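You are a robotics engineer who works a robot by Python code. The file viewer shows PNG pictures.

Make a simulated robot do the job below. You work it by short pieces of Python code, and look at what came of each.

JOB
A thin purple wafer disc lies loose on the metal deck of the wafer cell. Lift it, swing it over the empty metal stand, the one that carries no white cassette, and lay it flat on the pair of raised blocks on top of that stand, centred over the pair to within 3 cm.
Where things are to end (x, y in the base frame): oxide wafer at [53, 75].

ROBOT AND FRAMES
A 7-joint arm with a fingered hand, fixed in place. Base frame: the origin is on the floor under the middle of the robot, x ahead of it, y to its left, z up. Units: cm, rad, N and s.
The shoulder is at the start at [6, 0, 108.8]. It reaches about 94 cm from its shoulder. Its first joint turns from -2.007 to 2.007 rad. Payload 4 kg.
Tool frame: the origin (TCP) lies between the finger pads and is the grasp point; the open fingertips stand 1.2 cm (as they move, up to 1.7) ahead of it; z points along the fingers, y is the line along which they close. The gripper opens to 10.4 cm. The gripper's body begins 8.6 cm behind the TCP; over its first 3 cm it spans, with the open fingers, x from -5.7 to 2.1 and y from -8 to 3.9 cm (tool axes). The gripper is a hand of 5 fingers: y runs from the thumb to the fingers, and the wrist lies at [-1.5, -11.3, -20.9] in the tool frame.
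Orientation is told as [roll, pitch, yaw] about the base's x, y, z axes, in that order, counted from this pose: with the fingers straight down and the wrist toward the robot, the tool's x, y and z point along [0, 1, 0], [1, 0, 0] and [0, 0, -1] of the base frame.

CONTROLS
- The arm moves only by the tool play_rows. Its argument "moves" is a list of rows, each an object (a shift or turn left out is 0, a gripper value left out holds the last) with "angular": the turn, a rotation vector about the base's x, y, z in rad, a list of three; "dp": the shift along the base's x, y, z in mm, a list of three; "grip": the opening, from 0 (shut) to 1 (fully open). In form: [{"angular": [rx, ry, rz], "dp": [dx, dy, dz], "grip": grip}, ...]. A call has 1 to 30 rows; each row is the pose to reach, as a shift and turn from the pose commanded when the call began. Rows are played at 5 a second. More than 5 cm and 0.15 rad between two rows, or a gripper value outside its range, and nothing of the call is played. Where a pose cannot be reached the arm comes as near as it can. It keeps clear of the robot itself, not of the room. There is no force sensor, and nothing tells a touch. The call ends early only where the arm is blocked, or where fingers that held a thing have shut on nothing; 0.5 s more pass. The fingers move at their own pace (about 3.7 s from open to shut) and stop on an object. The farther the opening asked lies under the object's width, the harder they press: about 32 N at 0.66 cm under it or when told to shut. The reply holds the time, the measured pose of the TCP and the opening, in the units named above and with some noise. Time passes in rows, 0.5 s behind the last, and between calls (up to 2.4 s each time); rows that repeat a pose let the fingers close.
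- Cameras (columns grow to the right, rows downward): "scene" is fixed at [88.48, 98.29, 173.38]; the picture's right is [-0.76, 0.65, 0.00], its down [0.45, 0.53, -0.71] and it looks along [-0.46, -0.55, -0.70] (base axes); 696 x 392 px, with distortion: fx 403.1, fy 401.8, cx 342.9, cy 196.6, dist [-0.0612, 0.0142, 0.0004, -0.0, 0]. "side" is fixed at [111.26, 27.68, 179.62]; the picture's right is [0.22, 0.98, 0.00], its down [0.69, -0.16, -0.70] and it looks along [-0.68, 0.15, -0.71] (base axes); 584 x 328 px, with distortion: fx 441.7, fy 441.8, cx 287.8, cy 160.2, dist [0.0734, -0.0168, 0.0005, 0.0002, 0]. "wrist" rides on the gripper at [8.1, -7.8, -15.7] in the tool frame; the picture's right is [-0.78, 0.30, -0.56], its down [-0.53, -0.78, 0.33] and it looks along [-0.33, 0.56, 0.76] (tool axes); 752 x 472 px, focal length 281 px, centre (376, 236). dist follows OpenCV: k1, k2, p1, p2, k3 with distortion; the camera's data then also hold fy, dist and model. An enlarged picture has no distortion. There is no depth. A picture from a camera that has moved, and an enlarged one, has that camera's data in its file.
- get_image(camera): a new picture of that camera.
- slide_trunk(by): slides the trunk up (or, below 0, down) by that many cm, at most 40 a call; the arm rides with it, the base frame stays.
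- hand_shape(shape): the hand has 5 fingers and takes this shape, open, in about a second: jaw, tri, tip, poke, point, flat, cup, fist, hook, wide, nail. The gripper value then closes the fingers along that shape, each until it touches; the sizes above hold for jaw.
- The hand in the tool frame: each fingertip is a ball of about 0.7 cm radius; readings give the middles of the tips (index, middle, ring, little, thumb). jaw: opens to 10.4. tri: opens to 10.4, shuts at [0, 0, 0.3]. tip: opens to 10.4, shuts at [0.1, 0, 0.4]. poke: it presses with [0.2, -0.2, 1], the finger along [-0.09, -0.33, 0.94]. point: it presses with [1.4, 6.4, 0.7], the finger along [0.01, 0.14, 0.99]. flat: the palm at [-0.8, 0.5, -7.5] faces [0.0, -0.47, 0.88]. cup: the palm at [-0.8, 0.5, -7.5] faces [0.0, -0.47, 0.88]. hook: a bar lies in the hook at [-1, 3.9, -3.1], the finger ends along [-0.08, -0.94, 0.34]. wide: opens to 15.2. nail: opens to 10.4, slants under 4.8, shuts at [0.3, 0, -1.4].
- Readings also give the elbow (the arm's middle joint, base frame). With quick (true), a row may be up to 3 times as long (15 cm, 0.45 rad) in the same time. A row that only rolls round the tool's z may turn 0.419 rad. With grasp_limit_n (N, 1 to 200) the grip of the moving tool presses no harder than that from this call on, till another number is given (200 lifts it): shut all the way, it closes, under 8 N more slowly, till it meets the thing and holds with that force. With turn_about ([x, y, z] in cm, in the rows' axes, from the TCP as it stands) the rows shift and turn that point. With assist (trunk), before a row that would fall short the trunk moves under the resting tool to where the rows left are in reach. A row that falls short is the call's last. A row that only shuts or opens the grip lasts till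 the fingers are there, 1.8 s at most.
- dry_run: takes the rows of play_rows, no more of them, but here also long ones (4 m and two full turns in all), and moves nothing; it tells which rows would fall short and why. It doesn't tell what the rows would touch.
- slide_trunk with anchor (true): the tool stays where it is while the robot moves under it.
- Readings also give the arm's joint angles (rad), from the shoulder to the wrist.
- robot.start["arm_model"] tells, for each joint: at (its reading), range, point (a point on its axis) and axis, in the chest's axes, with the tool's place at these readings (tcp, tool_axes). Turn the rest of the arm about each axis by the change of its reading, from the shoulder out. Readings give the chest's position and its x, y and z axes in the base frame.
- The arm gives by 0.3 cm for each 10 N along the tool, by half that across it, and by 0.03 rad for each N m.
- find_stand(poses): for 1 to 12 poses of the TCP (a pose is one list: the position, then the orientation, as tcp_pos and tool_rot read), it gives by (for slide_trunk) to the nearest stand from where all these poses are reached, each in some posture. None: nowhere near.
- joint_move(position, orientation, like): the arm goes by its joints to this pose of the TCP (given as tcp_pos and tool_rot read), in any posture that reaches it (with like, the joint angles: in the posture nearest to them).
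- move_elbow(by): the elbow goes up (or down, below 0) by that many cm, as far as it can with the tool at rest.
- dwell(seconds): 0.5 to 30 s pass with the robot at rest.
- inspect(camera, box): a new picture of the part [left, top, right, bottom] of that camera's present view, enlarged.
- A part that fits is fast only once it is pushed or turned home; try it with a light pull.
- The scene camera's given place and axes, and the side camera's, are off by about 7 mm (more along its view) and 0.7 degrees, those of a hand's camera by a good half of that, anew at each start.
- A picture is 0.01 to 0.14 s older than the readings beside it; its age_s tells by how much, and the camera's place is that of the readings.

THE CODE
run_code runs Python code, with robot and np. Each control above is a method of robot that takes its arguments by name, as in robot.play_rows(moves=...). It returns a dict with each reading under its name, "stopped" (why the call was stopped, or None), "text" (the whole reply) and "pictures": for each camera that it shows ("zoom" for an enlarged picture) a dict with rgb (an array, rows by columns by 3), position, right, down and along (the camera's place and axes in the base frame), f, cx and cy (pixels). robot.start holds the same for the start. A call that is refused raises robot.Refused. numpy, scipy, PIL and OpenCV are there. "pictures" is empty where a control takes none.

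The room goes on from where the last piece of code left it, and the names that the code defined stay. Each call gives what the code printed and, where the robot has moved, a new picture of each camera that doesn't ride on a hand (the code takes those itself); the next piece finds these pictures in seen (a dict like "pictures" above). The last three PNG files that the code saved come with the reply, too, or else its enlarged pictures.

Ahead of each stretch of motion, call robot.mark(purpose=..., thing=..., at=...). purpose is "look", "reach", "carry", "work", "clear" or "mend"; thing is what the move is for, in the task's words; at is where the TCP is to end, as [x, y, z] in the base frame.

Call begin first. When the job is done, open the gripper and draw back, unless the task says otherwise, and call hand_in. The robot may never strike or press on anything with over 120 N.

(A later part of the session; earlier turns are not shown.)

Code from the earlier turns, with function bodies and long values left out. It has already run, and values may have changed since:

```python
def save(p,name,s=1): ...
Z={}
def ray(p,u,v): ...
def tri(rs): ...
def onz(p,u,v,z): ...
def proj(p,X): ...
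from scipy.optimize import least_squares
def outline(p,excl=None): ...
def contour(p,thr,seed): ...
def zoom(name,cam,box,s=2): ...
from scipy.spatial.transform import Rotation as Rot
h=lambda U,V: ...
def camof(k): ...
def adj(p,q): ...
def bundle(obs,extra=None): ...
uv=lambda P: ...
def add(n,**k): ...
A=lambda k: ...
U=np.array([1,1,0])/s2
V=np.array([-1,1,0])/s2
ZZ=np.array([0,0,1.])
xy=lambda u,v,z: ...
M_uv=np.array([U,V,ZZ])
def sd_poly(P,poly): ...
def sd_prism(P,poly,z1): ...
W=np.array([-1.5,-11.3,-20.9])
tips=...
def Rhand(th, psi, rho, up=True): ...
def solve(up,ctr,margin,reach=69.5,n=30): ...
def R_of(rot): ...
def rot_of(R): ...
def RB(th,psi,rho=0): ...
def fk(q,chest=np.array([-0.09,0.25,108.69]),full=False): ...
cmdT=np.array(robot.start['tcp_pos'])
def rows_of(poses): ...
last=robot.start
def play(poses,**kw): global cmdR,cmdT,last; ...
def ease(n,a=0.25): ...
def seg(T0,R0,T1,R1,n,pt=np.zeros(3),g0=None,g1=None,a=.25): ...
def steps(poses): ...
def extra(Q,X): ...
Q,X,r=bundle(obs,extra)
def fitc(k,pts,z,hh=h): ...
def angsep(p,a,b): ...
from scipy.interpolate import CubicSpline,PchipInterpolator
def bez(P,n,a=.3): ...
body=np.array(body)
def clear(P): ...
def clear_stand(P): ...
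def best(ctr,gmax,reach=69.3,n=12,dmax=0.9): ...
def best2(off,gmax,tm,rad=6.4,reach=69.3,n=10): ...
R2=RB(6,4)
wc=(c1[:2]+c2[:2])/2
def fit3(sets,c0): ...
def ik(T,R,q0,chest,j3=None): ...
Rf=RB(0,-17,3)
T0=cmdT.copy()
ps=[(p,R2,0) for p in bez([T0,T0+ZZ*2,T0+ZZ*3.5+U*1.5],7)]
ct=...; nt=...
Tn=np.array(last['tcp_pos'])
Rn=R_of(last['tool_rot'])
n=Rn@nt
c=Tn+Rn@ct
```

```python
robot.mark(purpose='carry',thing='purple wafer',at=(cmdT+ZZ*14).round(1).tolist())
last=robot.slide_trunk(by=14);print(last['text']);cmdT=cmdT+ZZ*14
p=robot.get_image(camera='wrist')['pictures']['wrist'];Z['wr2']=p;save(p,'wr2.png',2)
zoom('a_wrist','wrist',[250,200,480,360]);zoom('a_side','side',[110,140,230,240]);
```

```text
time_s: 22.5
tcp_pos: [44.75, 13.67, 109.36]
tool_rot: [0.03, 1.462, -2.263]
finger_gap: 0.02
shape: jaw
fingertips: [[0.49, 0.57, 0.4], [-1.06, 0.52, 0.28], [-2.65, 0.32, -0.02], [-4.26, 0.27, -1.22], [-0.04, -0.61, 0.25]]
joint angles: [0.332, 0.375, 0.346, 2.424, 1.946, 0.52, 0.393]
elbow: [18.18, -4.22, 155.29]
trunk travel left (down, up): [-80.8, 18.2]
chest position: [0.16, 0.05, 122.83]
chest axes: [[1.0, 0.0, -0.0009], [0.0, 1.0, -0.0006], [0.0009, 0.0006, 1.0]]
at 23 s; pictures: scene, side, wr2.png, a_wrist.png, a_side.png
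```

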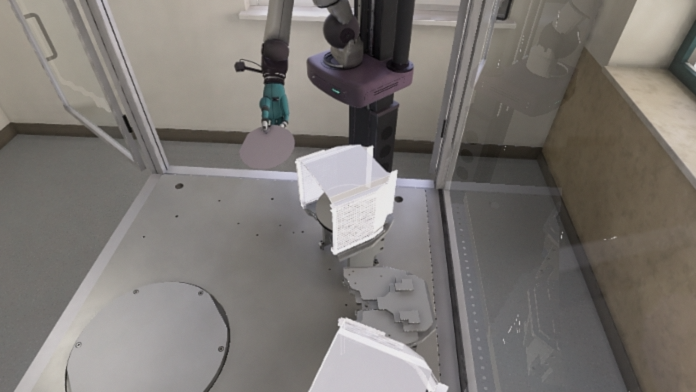

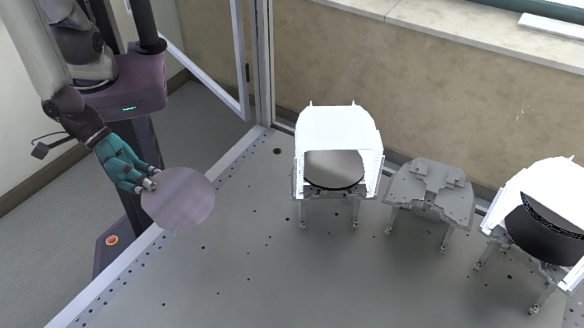

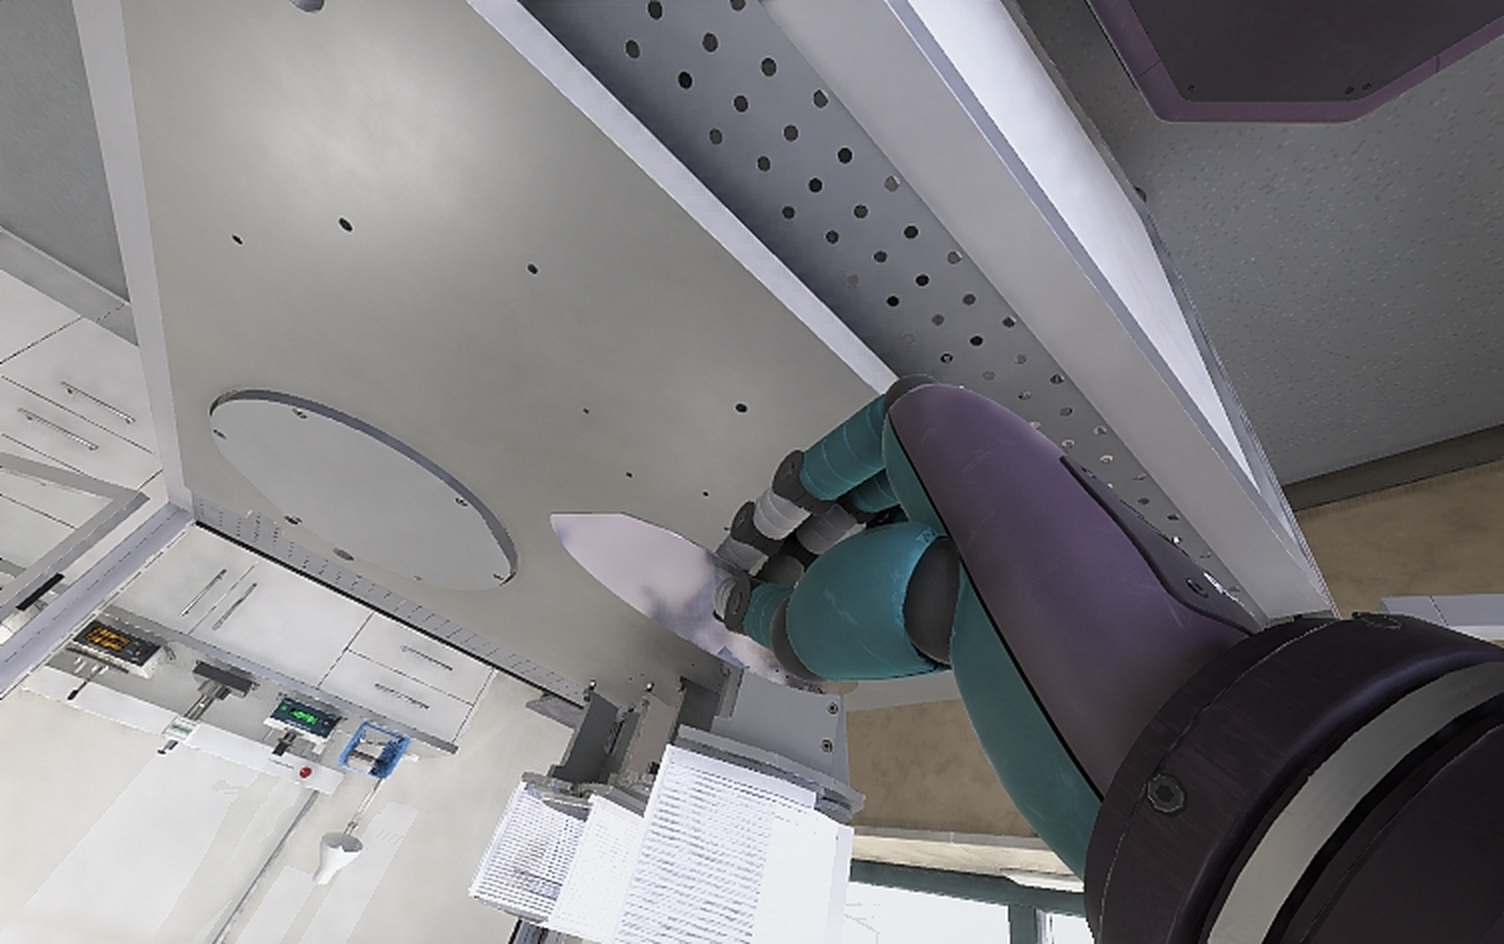

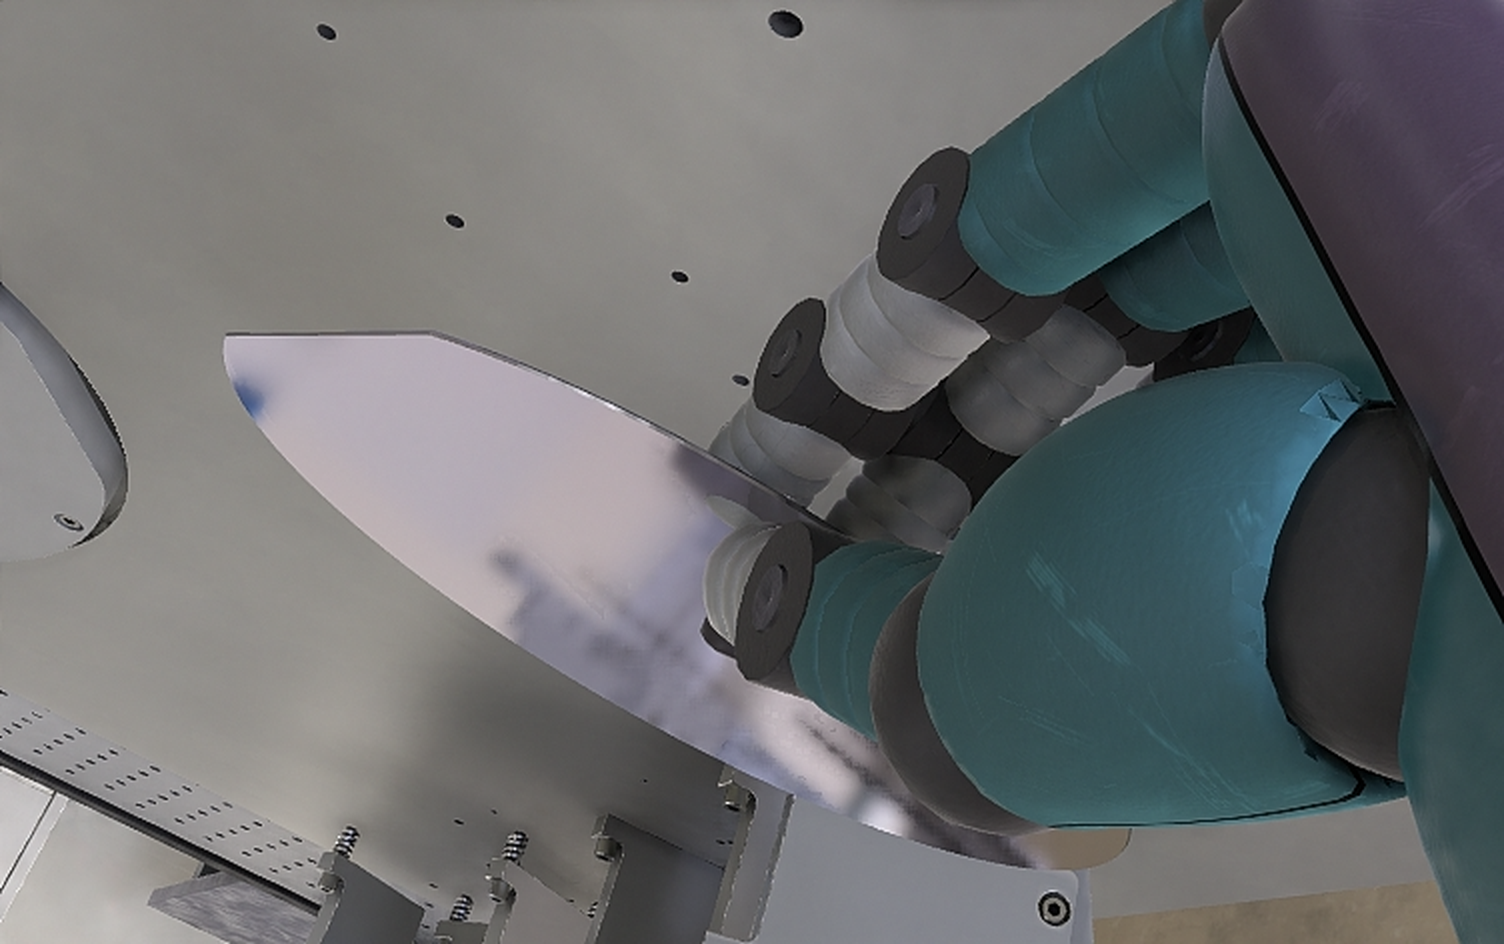

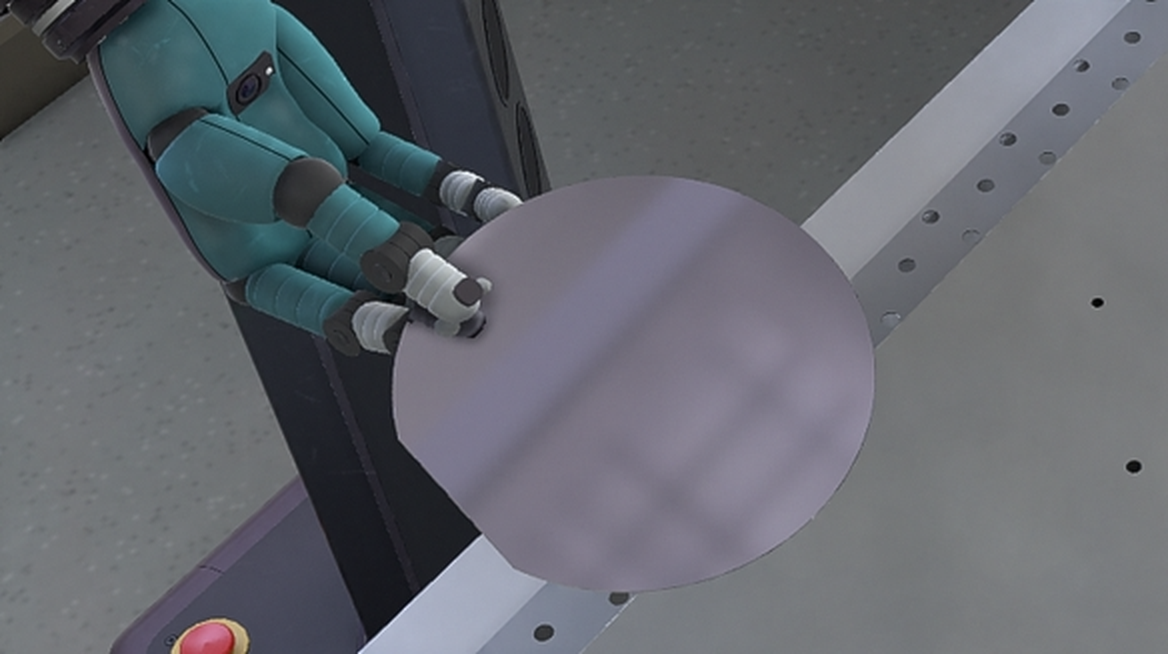

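```python
ct,nt=fit3({'a_wrist':[(226,335),(223,355),(270,440),(515,642),(830,808),(1030,867),(1130,835),(433,334),(620,408),(850,538)],'a_side':[(650,176),(875,370),(620,591),(517,569),(399,438),(392,390),(522,203),(803,227),(813,517)]},xy(47.5,-20.4,108))
def wafer_pts(ct,nt,n=24):
    a=np.cross(nt,[0,0,1.]);a/=np.linalg.norm(a);b=np.cross(nt,a);t=np.linspace(0,2*np.pi,n,endpoint=False)
    return np.c_[ct+7.5*(np.outer(np.cos(t),a)+np.outer(np.sin(t),b)),np.zeros(n)]
def report(T,R):
    o={}
    for nm,S_ in(('hand',np.r_[body,tips]),('wafer',wafer_pts(ct,nt))):
        P=(T+S_[:,:3]@R.T)@M_uv.T;c=clear(P);c['stand']=clear_stand(P)
        o[nm]={k:round(float((v-S_[:,3]).min()),1) for k,v in c.items() if k in('cas1','cas2','glass','stand')}
    return o
def dls(q,poses,chest,lam=0.05):
    out=[];q=np.array(q,float)
    for T,R,*_ in poses:
        for it in range(12):
            t,r,pts,axs=fk(q,chest,True)
            J=np.r_[np.cross(axs,t-pts).T/100,axs.T*.3];e=np.r_[(T-t)/100,.3*Rot.from_matrix(R@r.T).as_rotvec()]
            q=q+.5*J.T@np.linalg.solve(J@J.T+lam**2*.1*np.eye(6),e)
        out.append(q.copy())
    return out
key=np.array([[*uv(cmdT),6,4,0],[50,-22,118,2,-8,0],[57.8,-19.8,124.5,0,-15,0],[68,-8,129,-2,-17,0],[78,8.5,128.5,-2,-17,1],[82.6,15.8,123,-2,-17,2],[82.9,16.4,115,-2,-17,2]])
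sK=np.r_[0,np.cumsum(np.linalg.norm(np.diff(key[:,:3],axis=0),axis=1))];sp=CubicSpline(sK,key,bc_type='natural');print(sK)
pose_at=lambda s:(xy(*sp(s)[:3]),RB(*sp(s)[3:]),0)
allp=[pose_at(s) for s in np.linspace(0,sK[-1],31)[1:]]
ch=np.array(last['chest position'])
for p,q in zip(allp,dls(last['joint angles'],allp,ch)):
    rp=report(p[0],p[1]);print(uv(p[0]).round(1),q.round(2),uv(fk(q,ch,True)[2][3]).round(0),list(rp['hand'].values()),list(rp['wafer'].values()))
print(robot.dry_run(moves=rows_of(allp))['text'])
```

```text
centre [ 47.95  19.24 107.96] uv [ 47.51 -20.31 107.96] tilt deg (u,v) [14.7 -4.6] rms 0.033 tool c [-1.28  0.7   6.41] n [ 0.096 -0.986  0.136]
[ 0.    12.252 22.64  38.874 58.174 68.407 76.435]
[ 43.  -22.  111.2] [0.29 0.33 0.38 2.41 2.02 0.48 0.44] [ 10. -14. 156.] [26.5, 63.9, 45.6, 45.5] [15.1, 51.9, 42.4, 33.9]
[ 44.8 -22.1 113. ] [0.25 0.29 0.41 2.38 2.09 0.42 0.49] [  9. -13. 156.] [24.9, 62.2, 45.3, 44.1] [13.8, 50.3, 42.8, 32.9]
[ 46.6 -22.1 114.8] [0.21 0.25 0.44 2.35 2.16 0.36 0.53] [  9. -12. 157.] [23.3, 60.4, 44.7, 42.8] [12.4, 48.7, 43.1, 32.0]
[ 48.5 -22.1 116.6] [0.16 0.23 0.46 2.3  2.23 0.3  0.55] [  9. -11. 157.] [21.7, 58.6, 43.8, 41.5] [11.2, 47.1, 43.4, 31.2]
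[ 50.4 -22.  118.3] [0.11 0.21 0.46 2.26 2.32 0.23 0.55] [  9. -10. 157.] [19.8, 56.7, 42.9, 40.1] [9.9, 45.5, 43.6, 30.6]
[ 52.3 -21.7 120.1] [0.02 0.2  0.43 2.2  2.43 0.16 0.51] [  9.  -9. 157.] [17.9, 54.8, 41.9, 38.8] [8.7, 43.8, 43.5, 30.1]
[ 54.2 -21.3 121.8] [-0.13  0.19  0.33  2.14  2.57  0.1   0.45] [ 10.  -8. 157.] [16.0, 52.8, 40.8, 37.6] [7.5, 42.0, 43.3, 29.6]
[ 56.1 -20.6 123.3] [-0.37  0.19  0.13  2.08  2.69  0.05  0.4 ] [ 10.  -7. 157.] [13.9, 50.7, 39.6, 36.3] [6.3, 40.1, 42.8, 29.1]
[ 58.  -19.7 124.6] [-0.64  0.2  -0.11  2.02  2.77  0.    0.4 ] [ 11.  -5. 157.] [11.8, 48.5, 38.2, 35.0] [5.5, 38.1, 42.0, 28.5]
[ 59.8 -18.4 125.8] [-0.88  0.23 -0.31  1.96  2.78 -0.03  0.45] [ 12.  -4. 157.] [9.8, 46.4, 36.5, 33.7] [5.1, 36.1, 40.8, 27.8]
[ 61.5 -16.7 126.7] [-1.05  0.27 -0.45  1.91  2.78 -0.07  0.52] [ 13.  -2. 157.] [8.0, 44.2, 34.7, 32.2] [5.3, 33.9, 39.2, 26.9]
[ 63.1 -14.9 127.4] [-1.17  0.31 -0.54  1.85  2.78 -0.1   0.58] [ 14.  -0. 156.] [6.3, 42.1, 32.7, 30.6] [5.9, 31.7, 37.4, 25.9]
[ 64.7 -12.9 128. ] [-1.26  0.35 -0.6   1.8   2.78 -0.14  0.63] [ 15.   1. 156.] [4.6, 40.0, 30.6, 29.1] [6.4, 29.5, 35.4, 25.0]
[ 66.2 -10.8 128.5] [-1.32  0.39 -0.63  1.74  2.78 -0.17  0.68] [ 16.   2. 155.] [3.4, 37.9, 28.5, 27.7] [6.9, 27.3, 33.3, 24.1]
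[ 67.6  -8.6 128.9] [-1.37  0.43 -0.65  1.68  2.79 -0.21  0.71] [ 16.   4. 155.] [3.0, 36.0, 26.3, 26.5] [7.1, 25.3, 31.1, 23.5]
[ 69.   -6.4 129.3] [-1.41  0.47 -0.66  1.62  2.8  -0.25  0.75] [ 17.   5. 154.] [3.1, 34.2, 24.1, 25.4] [7.2, 23.3, 28.9, 23.1]
[ 70.4  -4.2 129.5] [-1.43  0.52 -0.66  1.56  2.81 -0.29  0.77] [ 18.   6. 153.] [3.4, 32.5, 22.0, 24.4] [7.3, 21.5, 26.7, 22.8]
[ 71.7  -2.  129.7] [-1.45  0.56 -0.65  1.49  2.82 -0.33  0.8 ] [ 19.   7. 153.] [3.6, 31.0, 19.8, 23.6] [7.4, 19.7, 24.6, 22.7]
[ 73.    0.1 129.8] [-1.46  0.6  -0.65  1.42  2.83 -0.38  0.82] [ 20.   8. 152.] [3.7, 29.6, 17.7, 22.8] [7.3, 18.2, 22.4, 22.5]
[ 74.2   2.3 129.7] [-1.46  0.65 -0.64  1.34  2.84 -0.42  0.84] [ 21.   9. 151.] [3.6, 28.3, 15.6, 21.9] [7.1, 16.7, 20.2, 22.1]
[ 75.5   4.5 129.5] [-1.47  0.71 -0.63  1.26  2.86 -0.46  0.85] [ 22.  10. 150.] [3.4, 27.1, 13.4, 20.9] [6.6, 15.2, 18.1, 21.7]
[ 76.9   6.6 129. ] [-1.47  0.76 -0.62  1.18  2.87 -0.5   0.87] [ 23.  11. 148.] [2.9, 26.0, 11.2, 19.8] [6.0, 13.9, 15.9, 21.0]
[ 78.2   8.9 128.4] [-1.46  0.83 -0.6   1.08  2.89 -0.55  0.89] [ 24.  12. 147.] [2.4, 24.9, 9.1, 18.6] [5.2, 12.6, 13.6, 20.1]
[ 79.6  11.1 127.4] [-1.45  0.9  -0.59  0.98  2.9  -0.59  0.92] [ 26.  13. 145.] [1.7, 23.8, 6.9, 17.3] [4.6, 11.5, 11.4, 19.1]
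[ 80.9  13.1 126.2] [-1.44  0.97 -0.59  0.88  2.91 -0.63  0.94] [ 27.  13. 143.] [2.0, 22.8, 4.9, 15.9] [4.3, 10.2, 9.4, 17.7]
[ 82.   14.8 124.6] [-1.43  1.04 -0.58  0.79  2.92 -0.66  0.96] [ 28.  14. 141.] [3.5, 21.9, 3.3, 14.0] [4.7, 9.2, 7.7, 16.0]
[ 82.7  15.9 122.7] [-1.43  1.1  -0.58  0.73  2.92 -0.67  0.99] [ 29.  14. 139.] [4.7, 21.4, 2.2, 12.0] [5.5, 8.6, 6.6, 13.9]
[ 83.   16.5 120.3] [-1.43  1.14 -0.59  0.72  2.92 -0.65  1.02] [ 30.  15. 137.] [5.2, 21.3, 1.7, 9.7] [6.1, 8.5, 6.1, 11.5]
[ 83.   16.5 117.7] [-1.44  1.18 -0.61  0.74  2.92 -0.61  1.06] [ 30.  15. 136.] [3.3, 21.3, 1.6, 7.4] [6.2, 8.5, 6.0, 8.9]
[ 82.9  16.4 115. ] [-1.45  1.21 -0.63  0.76  2.91 -0.56  1.1 ] [ 30.  16. 135.] [1.9, 21.3, 1.7, 5.2] [6.0, 8.6, 6.1, 6.2]
every row is in reach
fingertips at the last pose, as now bent (base frame): [[47.7, 69.8, 114.4], [46.8, 71.3, 114.6], [45.8, 72.5, 114.8], [44.0, 73.4, 114.8], [47.3, 70.2, 115.6]]
at 23 s; pictures: scene, side
```

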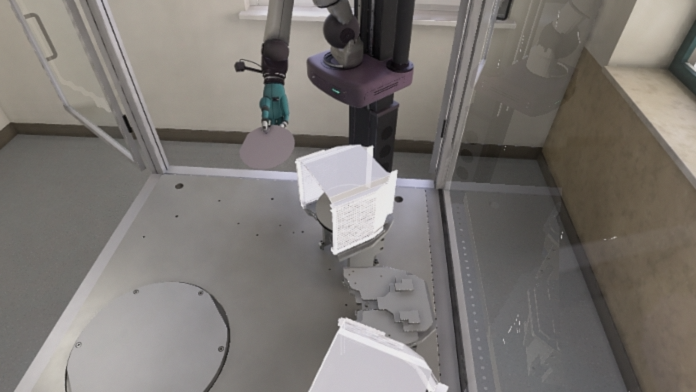

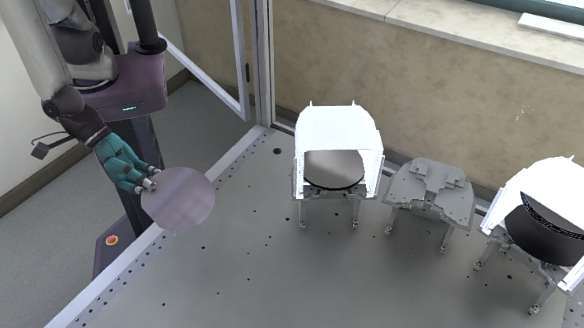

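```python
res=[]
for p1,p2,p3 in [(4,0,-12),(2,-5,-14),(0,-8,-15),(4,4,-8),(-3,-10,-16)]:
    key=np.array([[*uv(cmdT),6,4,0],[50,-22,118.5,4,p1,0],[57.8,-19.3,125.5,2,p2,0],[68,-8,130.3,-1,p3,0],[78.3,8.5,130,-2,-16.5,1],[82.5,15.3,124,-2,-17,2],[82.9,16.2,117,-2,-17,2]])
    sK=np.r_[0,np.cumsum(np.linalg.norm(np.diff(key[:,:3],axis=0),axis=1))];sp=CubicSpline(sK,key,bc_type='natural')
    allp=[pose_at(s) for s in np.linspace(0,sK[-1],31)[1:]];qs=dls(last['joint angles'],allp,ch)
    print(p1,p2,p3,'min clear',min(report(p[0],p[1])['hand']['cas1'] for p in allp))
    for i in(3,7,11,15,22,29):print('   ',qs[i].round(2),uv(fk(qs[i],ch,True)[2][3]).round(0))
```

```text
4 0 -12 min clear 2.6
    [0.28 0.25 0.46 2.24 1.59 0.41 0.97] [  8. -12. 157.]
    [0.09 0.21 0.46 2.04 1.19 0.3  1.6 ] [  9. -10. 157.]
    [-0.61  0.22 -0.02  1.86  0.52  0.17  2.56] [ 12.  -6. 157.]
    [-1.44  0.45 -0.76  1.64  0.19  0.25  3.3 ] [ 16.   5. 154.]
    [-1.59  0.89 -0.93  1.09  0.24  0.56  3.71] [ 23.  15. 145.]
    [-1.54  1.27 -0.96  0.76  0.27  0.59  3.99] [ 29.  18. 133.]
2 -5 -14 min clear 2.6
    [0.27 0.24 0.47 2.25 1.63 0.39 0.96] [  8. -12. 157.]
    [0.05 0.19 0.46 2.05 1.19 0.21 1.68] [  9.  -9. 157.]
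    [-0.92  0.24 -0.32  1.86  0.38  0.15  2.81] [ 12.  -3. 157.]
    [-1.5   0.48 -0.84  1.63  0.23  0.26  3.31] [ 16.   6. 154.]
    [-1.6   0.9  -0.96  1.09  0.28  0.56  3.68] [ 23.  15. 145.]
    [-1.55  1.28 -0.99  0.76  0.31  0.59  3.97] [ 29.  19. 133.]
0 -8 -15 min clear 2.6
    [0.27 0.24 0.48 2.26 1.7  0.36 0.93] [  8. -12. 157.]
    [0.01 0.18 0.45 2.06 1.17 0.16 1.75] [  9.  -9. 157.]
    [-1.1   0.26 -0.51  1.85  0.36  0.16  2.9 ] [ 13.  -2. 157.]
    [-1.54  0.5  -0.89  1.62  0.28  0.28  3.29] [ 17.   7. 154.]
    [-1.61  0.91 -1.    1.09  0.33  0.56  3.65] [ 23.  16. 144.]
    [-1.55  1.29 -1.02  0.76  0.37  0.6   3.95] [ 28.  19. 133.]
4 4 -8 min clear 2.6
    [0.28 0.25 0.47 2.24 1.6  0.4  0.97] [  8. -12. 157.]
    [0.11 0.22 0.46 2.02 1.18 0.36 1.56] [  9. -10. 157.]
    [-0.35  0.23  0.23  1.85  0.7   0.21  2.28] [ 12.  -8. 157.]
    [-1.31  0.4  -0.61  1.65  0.21  0.22  3.18] [ 16.   2. 155.]
    [-1.59  0.88 -0.92  1.09  0.22  0.55  3.71] [ 23.  15. 145.]
    [-1.54  1.27 -0.95  0.76  0.26  0.59  3.99] [ 29.  18. 133.]
-3 -10 -16 min clear 2.6
    [0.26 0.23 0.5  2.27 1.81 0.32 0.87] [  8. -11. 157.]
    [-0.05  0.18  0.4   2.07  1.13  0.11  1.84] [  9.  -9. 157.]
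    [-1.21  0.28 -0.63  1.85  0.38  0.16  2.92] [ 13.  -1. 157.]
    [-1.58  0.53 -0.95  1.62  0.34  0.29  3.27] [ 17.   8. 153.]
    [-1.62  0.93 -1.04  1.09  0.39  0.57  3.62] [ 23.  16. 144.]
    [-1.56  1.3  -1.06  0.76  0.42  0.6   3.92] [ 28.  19. 132.]
at 23 s; pictures: none, as the robot has not moved
```

```python
def mk(x):
    global key,sK,sp
    key=np.array([[*uv(cmdT),6,4,0],[49.5,-20.5,118.5,x[0],x[1],0],[57,-16.5,126,x[2],x[3],0],[67.5,-6,130.3,x[4],x[5],0],[78.3,8.7,130,-2,-17,1],[82.5,15.3,124,-2,-17,2],[82.9,16.2,117,-2,-17,2]])
    sK=np.r_[0,np.cumsum(np.linalg.norm(np.diff(key[:,:3],axis=0),axis=1))];sp=CubicSpline(sK,key,bc_type='natural')
for x in [(4,-1,2,-7,-1,-14),(3,-2,1,-9,-1,-15),(3,-3,0,-10,-2,-16),(2,-3,0,-10,-2,-16),(4,-4,2,-11,-1,-16),(2,-1,-1,-7,-2,-14)]:
    mk(x);allp=[pose_at(s) for s in np.linspace(0,sK[-1],31)[1:]];qs=dls(last['joint angles'],allp,ch)
    print(x,'min clear',min(report(p[0],p[1])['hand']['cas1'] for p in allp),min(report(p[0],p[1])['wafer']['cas1'] for p in allp))
    for i in(3,7,11,15,29):print('   ',qs[i].round(2),uv(fk(qs[i],ch,True)[2][3]).round(0))
```

```text
(4, -1, 2, -7, -1, -14) min clear 2.6 3.4
    [0.25 0.21 0.5  2.29 1.81 0.33 0.87] [  8. -11. 157.]
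    [0.04 0.14 0.52 2.11 1.19 0.14 1.76] [  7.  -8. 158.]
    [-1.12  0.2  -0.48  1.9   0.16  0.15  3.08] [ 11.  -2. 157.]
    [-1.54  0.46 -0.83  1.65  0.08  0.26  3.47] [ 16.   6. 154.]
    [-1.53  1.25 -0.9   0.76  0.19  0.58  4.02] [ 29.  18. 134.]
(3, -2, 1, -9, -1, -15) min clear 2.6 3.7
    [0.24 0.21 0.5  2.3  1.9  0.34 0.78] [  8. -11. 157.]
    [0.15 0.15 0.66 2.13 1.48 0.07 1.49] [  7.  -9. 157.]
    [-1.41  0.25 -0.8   1.91  0.48  0.15  2.84] [ 11.   1. 157.]
    [-1.68  0.55 -1.05  1.65  0.49  0.3   3.15] [ 16.  10. 153.]
    [-1.58  1.34 -1.16  0.76  0.57  0.62  3.86] [ 28.  20. 131.]
(3, -3, 0, -10, -2, -16) min clear 2.6 3.9
    [0.23 0.21 0.5  2.31 1.94 0.33 0.76] [  8. -11. 157.]
    [0.18 0.15 0.7  2.14 1.83 0.05 1.15] [  7.  -9. 157.]
    [-0.04  0.25  0.79  1.92  1.8  -0.31  1.33] [ 11. -10. 157.]
    [-0.32  0.46  0.79  1.65  1.73 -0.64  1.41] [ 18. -11. 154.]
    [-1.    1.19  0.65  0.76  1.54 -0.92  1.44] [ 36.   3. 136.]
(2, -3, 0, -10, -2, -16) min clear 2.6 3.9
    [0.23 0.21 0.49 2.32 2.01 0.35 0.69] [  8. -11. 157.]
    [0.16 0.15 0.67 2.14 1.97 0.06 1.01] [  7.  -9. 157.]
    [-0.15  0.23  0.65  1.92  1.88 -0.28  1.27] [ 11.  -9. 157.]
    [-0.41  0.42  0.67  1.65  1.79 -0.59  1.39] [ 18. -10. 155.]
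    [-1.03  1.17  0.56  0.76  1.62 -0.88  1.44] [ 36.   3. 137.]
(4, -4, 2, -11, -1, -16) min clear 2.6 3.8
    [0.23 0.2  0.51 2.31 1.93 0.3  0.8 ] [  8. -10. 157.]
    [-0.02  0.13  0.5   2.13  1.28  0.05  1.73] [  8.  -8. 158.]
    [-1.48  0.27 -0.86  1.9   0.37  0.17  2.99] [ 12.   2. 157.]
    [-1.67  0.55 -1.03  1.64  0.4   0.3   3.25] [ 16.  10. 153.]
    [-1.57  1.32 -1.11  0.76  0.49  0.61  3.89] [ 28.  20. 132.]
(2, -1, -1, -7, -2, -14) min clear 2.6 3.8
    [0.25 0.22 0.49 2.31 1.91 0.36 0.75] [  8. -11. 157.]
    [0.16 0.15 0.64 2.14 1.82 0.12 1.11] [  7.  -9. 157.]
    [-0.    0.25  0.79  1.93  1.8  -0.24  1.29] [ 10. -11. 157.]
    [-0.3   0.45  0.8   1.66  1.74 -0.6   1.38] [ 18. -11. 154.]
    [-1.01  1.19  0.65  0.76  1.55 -0.91  1.44] [ 36.   3. 136.]
at 23 s; pictures: none, as the robot has not moved
```

```python
mk((2,-4,-1,-12,-2,-16))
allp=[pose_at(s) for s in np.linspace(0,sK[-1],31)[1:]];qs=dls(last['joint angles'],allp,ch)
for i in(3,7,11,15,29):print('   ',qs[i].round(2),uv(fk(qs[i],ch,True)[2][3]).round(0))
dr=robot.dry_run(moves=rows_of(allp));print(dr['text'])
s1=38
ps=[pose_at(s1*s) for s in ease(22)];print(steps(ps))
if 'every row' in dr['text'] and qs[-1][5]<0:
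    robot.mark(purpose='carry',thing='purple wafer',at=ps[-1][0].round(1).tolist())
    play(ps)
    zoom('a_wrist','wrist',[250,200,480,360])
    p=robot.get_image(camera='wrist')['pictures']['wrist'];Z['wr3']=p;save(p,'wr3.png',2)
```

```text
[0.22 0.21 0.49 2.32 2.04 0.33 0.68] [  8. -11. 157.]
    [-0.08  0.13  0.44  2.15  2.36  0.07  0.67] [  8.  -7. 158.]
    [-1.15  0.21 -0.46  1.92  2.4  -0.12  0.9 ] [ 11.  -2. 157.]
    [-1.26  0.38 -0.43  1.65  2.45 -0.31  1.  ] [ 16.   2. 155.]
    [-1.36  1.14 -0.35  0.76  2.56 -0.62  1.22] [ 31.  13. 138.]
every row is in reach
fingertips at the last pose, as now bent (base frame): [[47.8, 69.7, 116.4], [46.9, 71.1, 116.6], [45.9, 72.4, 116.8], [44.1, 73.2, 116.8], [47.4, 70.1, 117.6]]
(np.float64(2.3344112601907505), 0.03271073481522087)
time_s: 27.4
tcp_pos: [52.05, 42.45, 130.05]
tool_rot: [-3.09, 1.541, 0.561]
finger_gap: 0.02
shape: jaw
fingertips: [[0.49, 0.57, 0.4], [-1.06, 0.52, 0.28], [-2.81, 0.44, 0.1], [-4.26, 0.27, -1.22], [-0.04, -0.61, 0.25]]
joint angles: [-1.237, 0.34, -0.431, 1.703, 2.471, -0.278, 0.955]
elbow: [9.66, 10.81, 155.91]
joints allow a turn about the tool's z of: [0.349, -5.585]
trunk travel left (down, up): [-80.8, 18.2]
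chest position: [0.09, 0.27, 122.83]
chest axes: [[1.0, 0.0, -0.0008], [0.0, 1.0, -0.0019], [0.0008, 0.0019, 1.0]]
stopped None cmd [ 52.07  42.33 130.12] uv [ 66.82  -6.79 130.05] err [-0.02  0.12 -0.07] [-0.001  0.005  0.001]
at 27 s; pictures: scene, side, a_wrist.png, wr3.png
```

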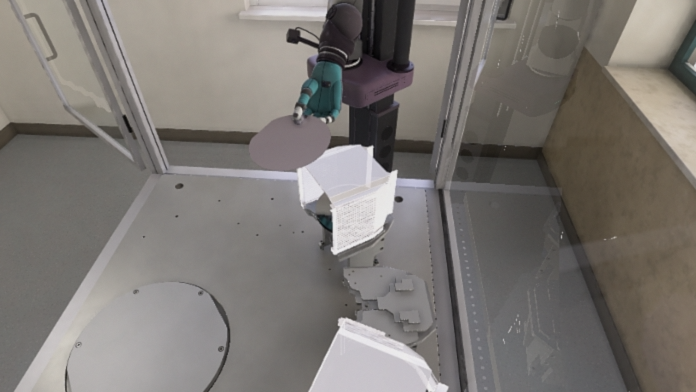

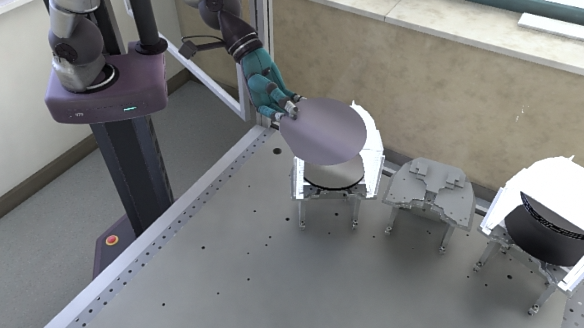

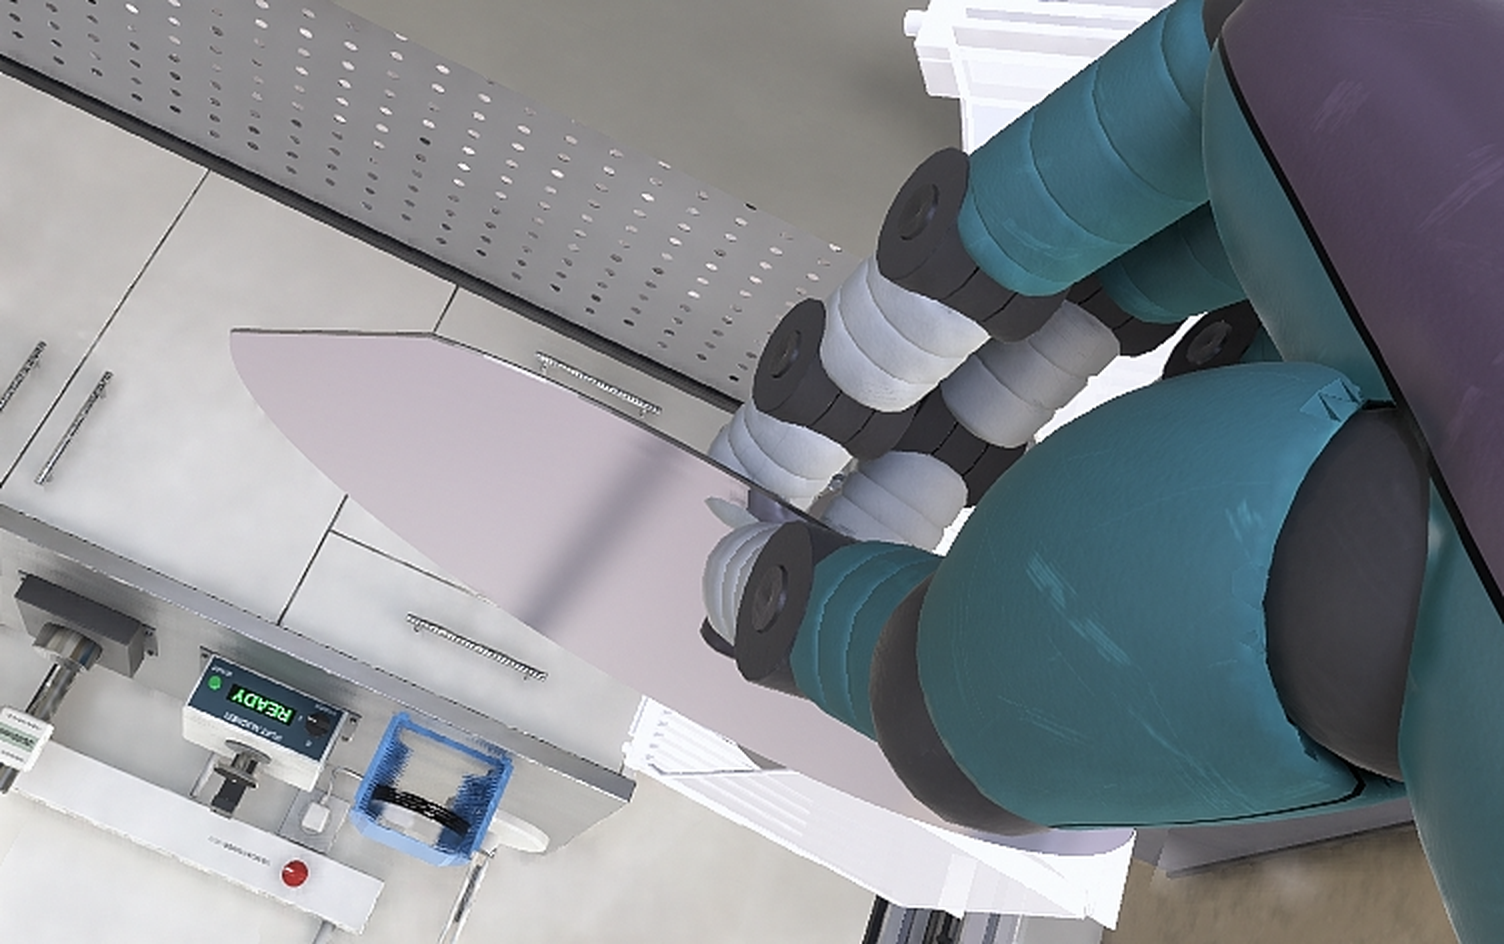

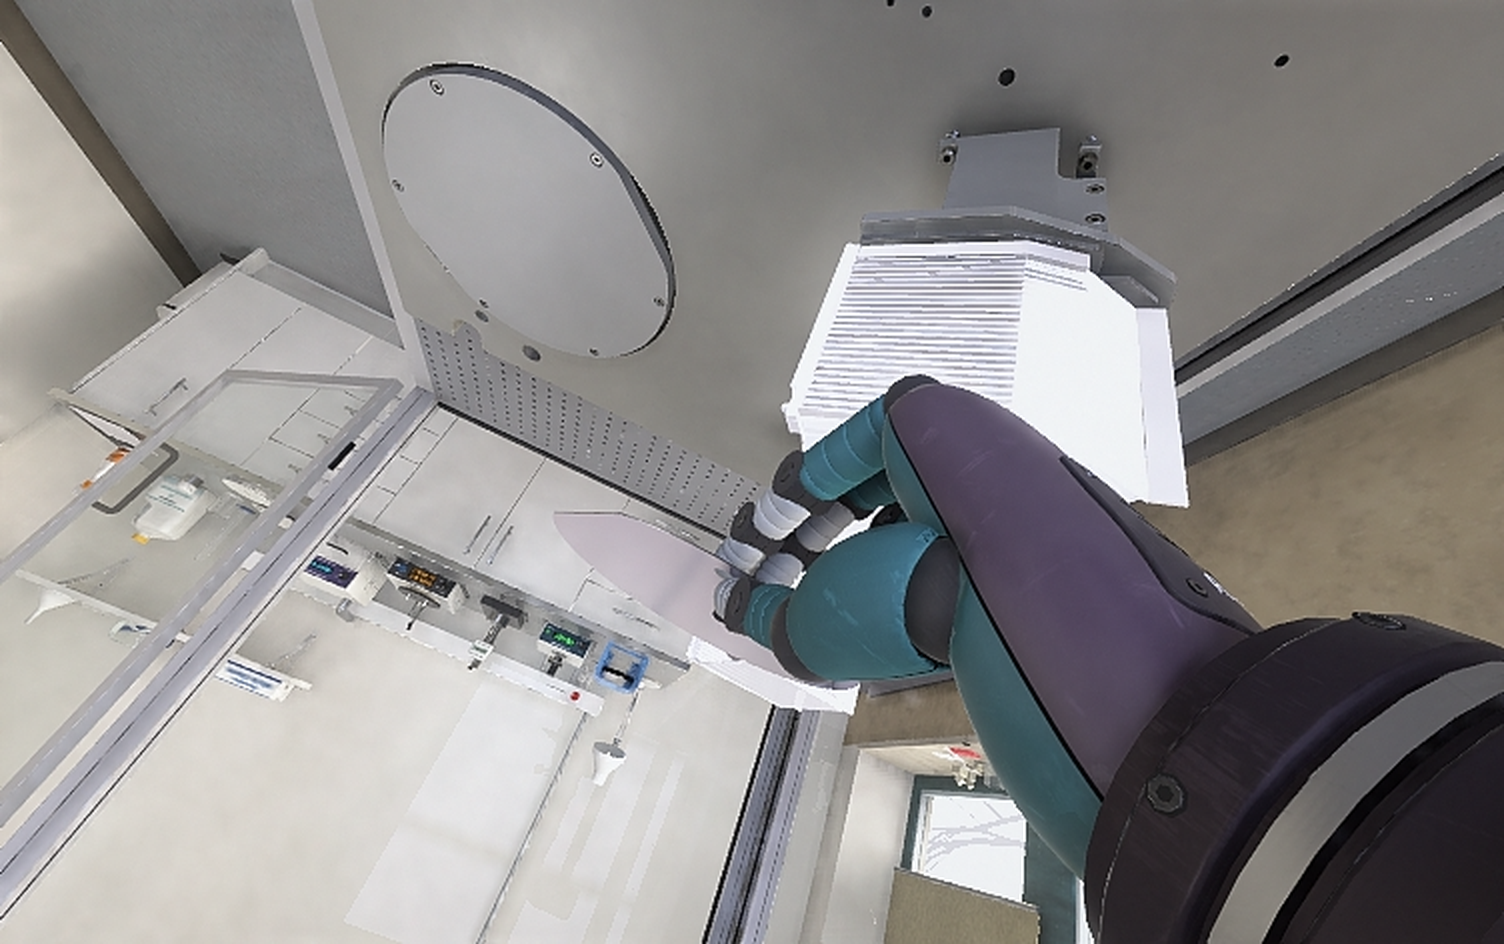

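```python
s2_=sK[-1]-1.0
ps=[pose_at(s1+(s2_-s1)*s) for s in ease(22)]
ps=[(p[0]-V*0.35*(i+1)/22,p[1],0) for i,p in enumerate(ps)]
print(steps(ps),[min(report(p[0],p[1])['hand'][k] for p in ps) for k in('cas1','glass')])
dr=robot.dry_run(moves=rows_of(ps));print(dr['text'])
if 'every row' in dr['text']:
    robot.mark(purpose='carry',thing='purple wafer',at=ps[-1][0].round(1).tolist())
    play(ps)
    p=robot.get_image(camera='wrist')['pictures']['wrist'];Z['wr4']=p;save(p,'wr4.png',2)
    zoom('g_scene','scene',[320,70,520,350]);zoom('g_side','side',[310,20,510,235])
```

```text
(np.float64(2.251284689576179), 0.004401243230229839) [2.6, 2.3]
every row is in reach
fingertips at the last pose, as now bent (base frame): [[48.1, 69.4, 117.5], [47.2, 70.9, 117.6], [46.2, 72.3, 117.8], [44.4, 73.0, 117.9], [47.7, 69.8, 118.7]]
time_s: 32.3
tcp_pos: [47.51, 69.78, 117.98]
tool_rot: [-2.415, 1.521, 1.217]
finger_gap: 0.02
shape: jaw
fingertips: [[0.59, 0.5, 0.35], [-1.13, 0.39, 0.3], [-2.84, 0.34, 0.12], [-4.26, 0.27, -1.22], [0.0, -0.72, 0.3]]
joint angles: [-1.316, 1.093, -0.244, 0.792, 2.431, -0.635, 1.26]
elbow: [13.63, 30.01, 138.99]
joints allow a turn about the tool's z of: [1.047, -0.698]
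trunk travel left (down, up): [-80.8, 18.2]
chest position: [0.16, 0.35, 122.77]
chest axes: [[1.0, 0.0, -0.0008], [0.0, 1.0, -0.0029], [0.0008, 0.0029, 1.0]]
stopped None cmd [ 47.44  69.83 118.05] uv [ 82.94  15.75 117.98] err [ 0.07 -0.05 -0.07] [-0.001 -0.003  0.001]
at 32 s; pictures: scene, side, wr4.png, g_scene.png, g_side.png
```

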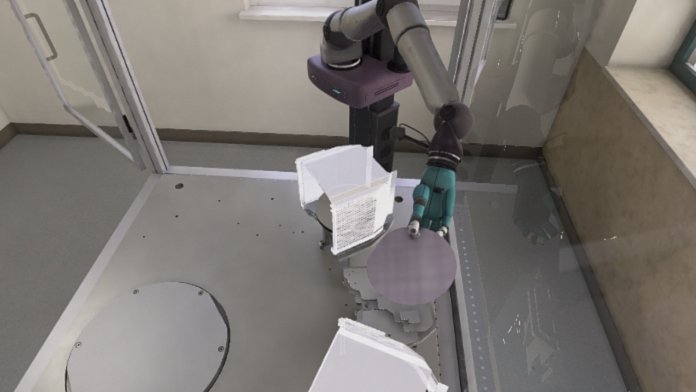

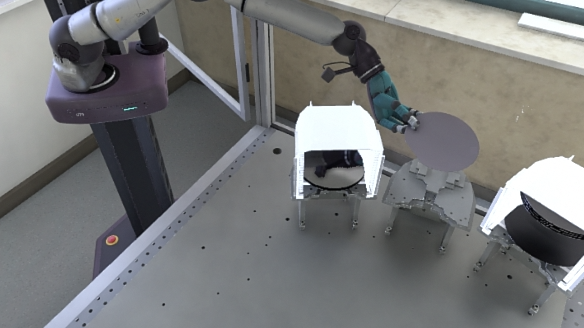

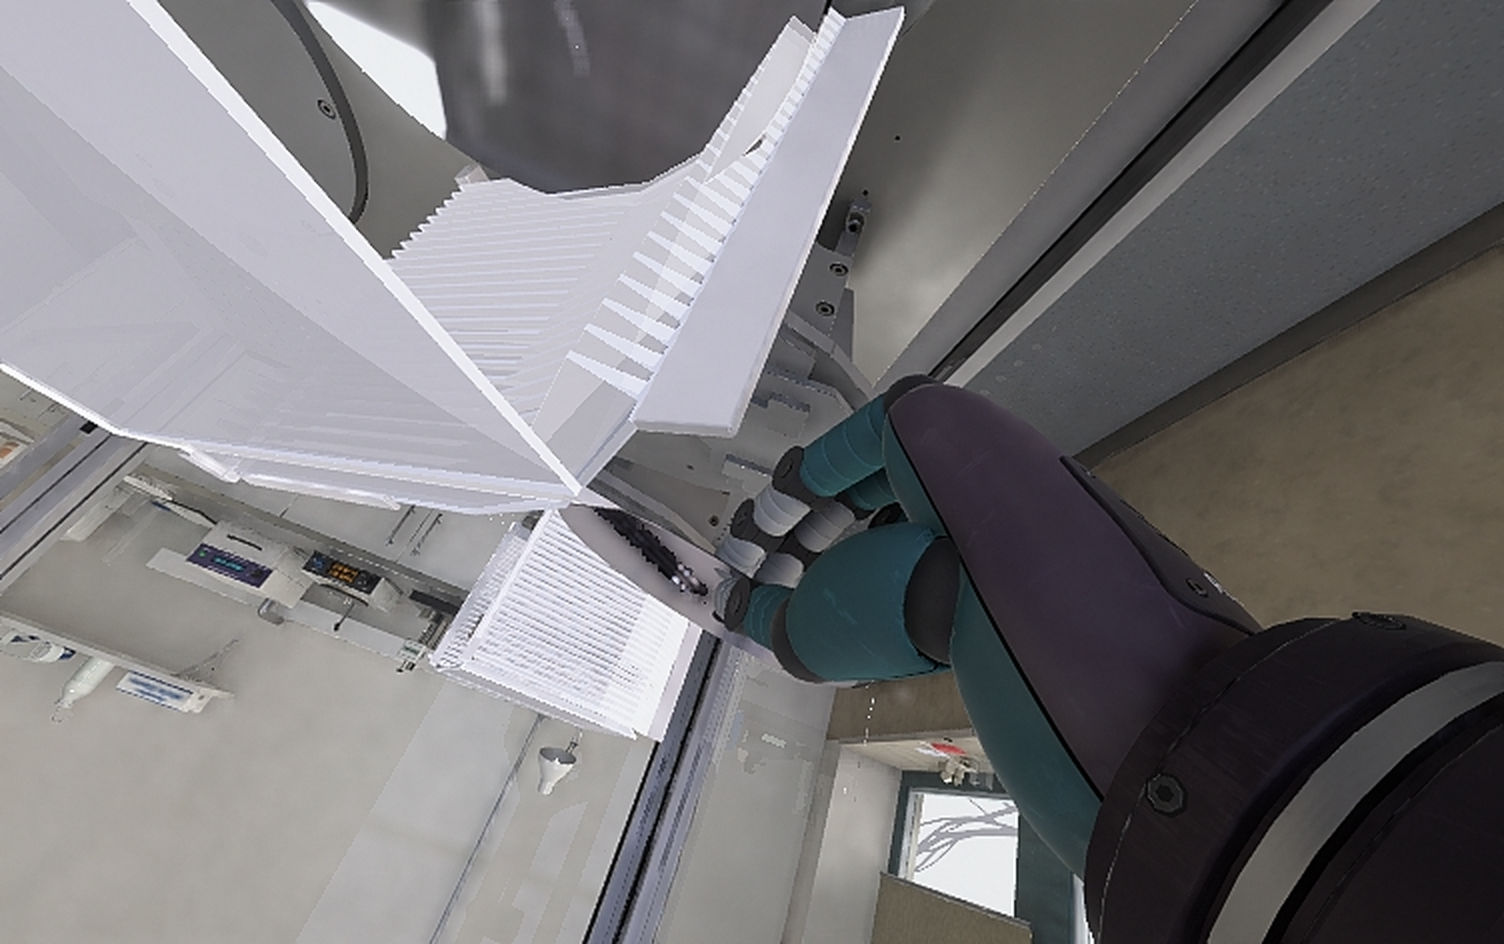

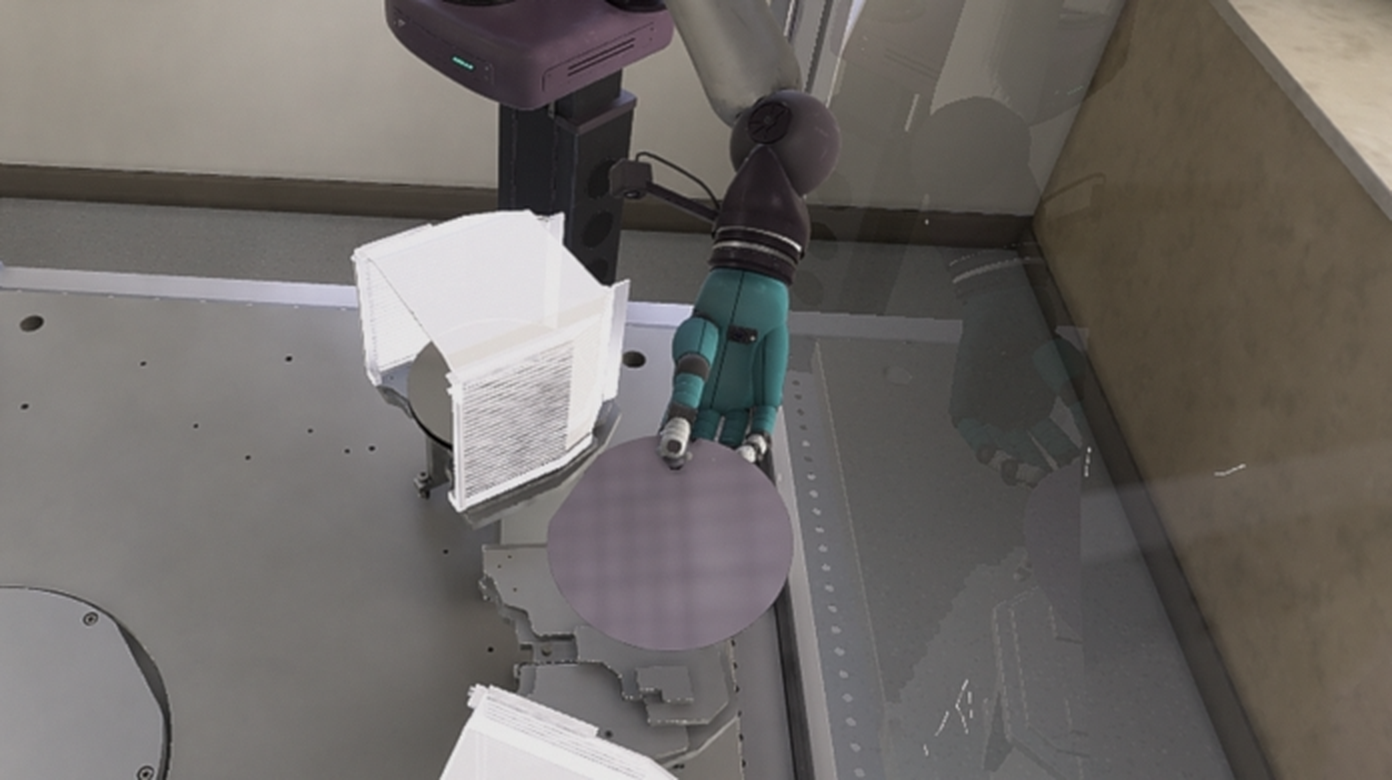

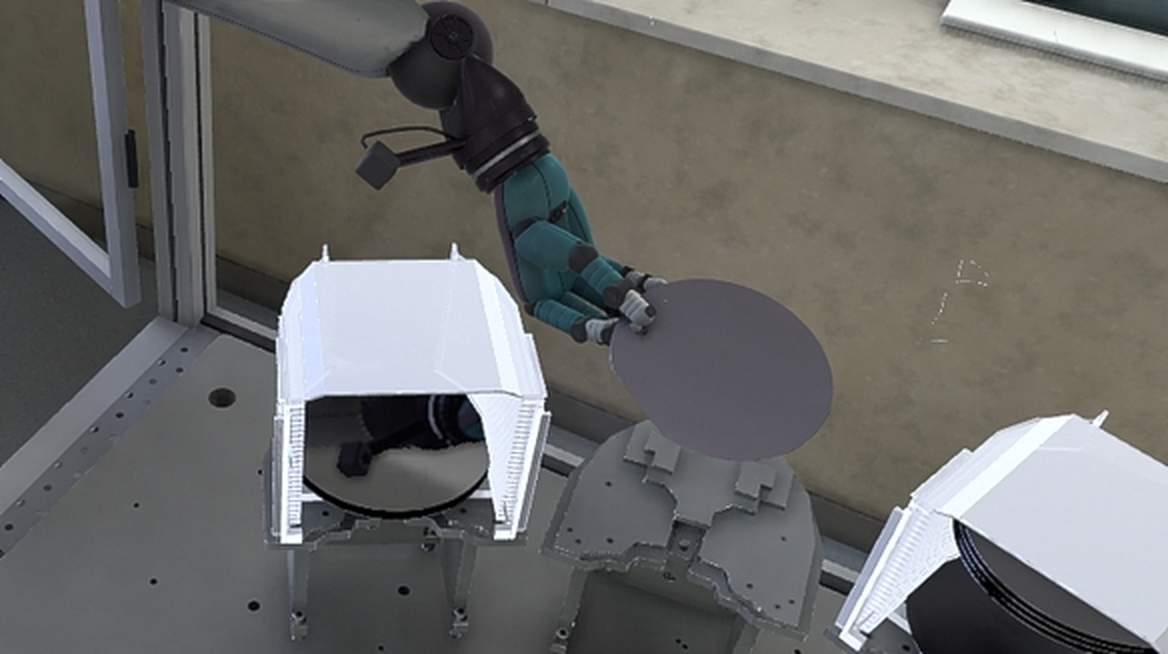

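```python
Tn=np.array(last['tcp_pos']);Rn=R_of(last['tool_rot'])
for nm,a,b,q in [('wrist',(785,143),(441,55),W),('cam',(631,179),(378,165),[8.636,-8.567,-16.99])]:
    P,e=tri([ray(A('g_scene'),*h(*a)),ray(A('g_side'),*h(*b))]);print(nm,uv(P).round(2),uv(Tn+Rn@q).round(2),e)
Pw=uv(Tn+Rn@W);print('mirror ball',uv(onz(A('g_scene'),*h(980,149),Pw[2])))
print('fin in wrist pic',proj(A('wr4'),X['cfin2'])*2,uv(onz(A('wr4'),*h(730,432),121.2)))
zoom('a_scene','scene',[350,205,475,315]);zoom('a_side','side',[375,95,495,195]);zoom('a_wrist','wrist',[280,150,460,290]);
for n in ['blk1bo','blk1no','blk1fn','blk2fi','mid8','mid3','scr5']:print(n,(proj(A('a_wrist'),X[n])*2).round())
```

```text
wrist [ 63.13  22.85 128.62] [ 62.88  23.03 128.54] [0.07, 0.07]
cam [ 63.93  12.26 125.52] [ 63.8   12.25 125.62] [0.01, 0.01]
mirror ball [ 62.511  36.584 128.538]
fin in wrist pic [[711.718 426.688]] [ 70.138  12.636 121.2  ]
blk1bo [[970. 372.]]
blk1no [[840. 325.]]
blk1fn [[739. 327.]]
blk2fi [[689. 532.]]
mid8 [[1053.  315.]]
mid3 [[796. 223.]]
scr5 [[572. 560.]]
at 32 s; pictures: a_scene.png, a_side.png, a_wrist.png
```

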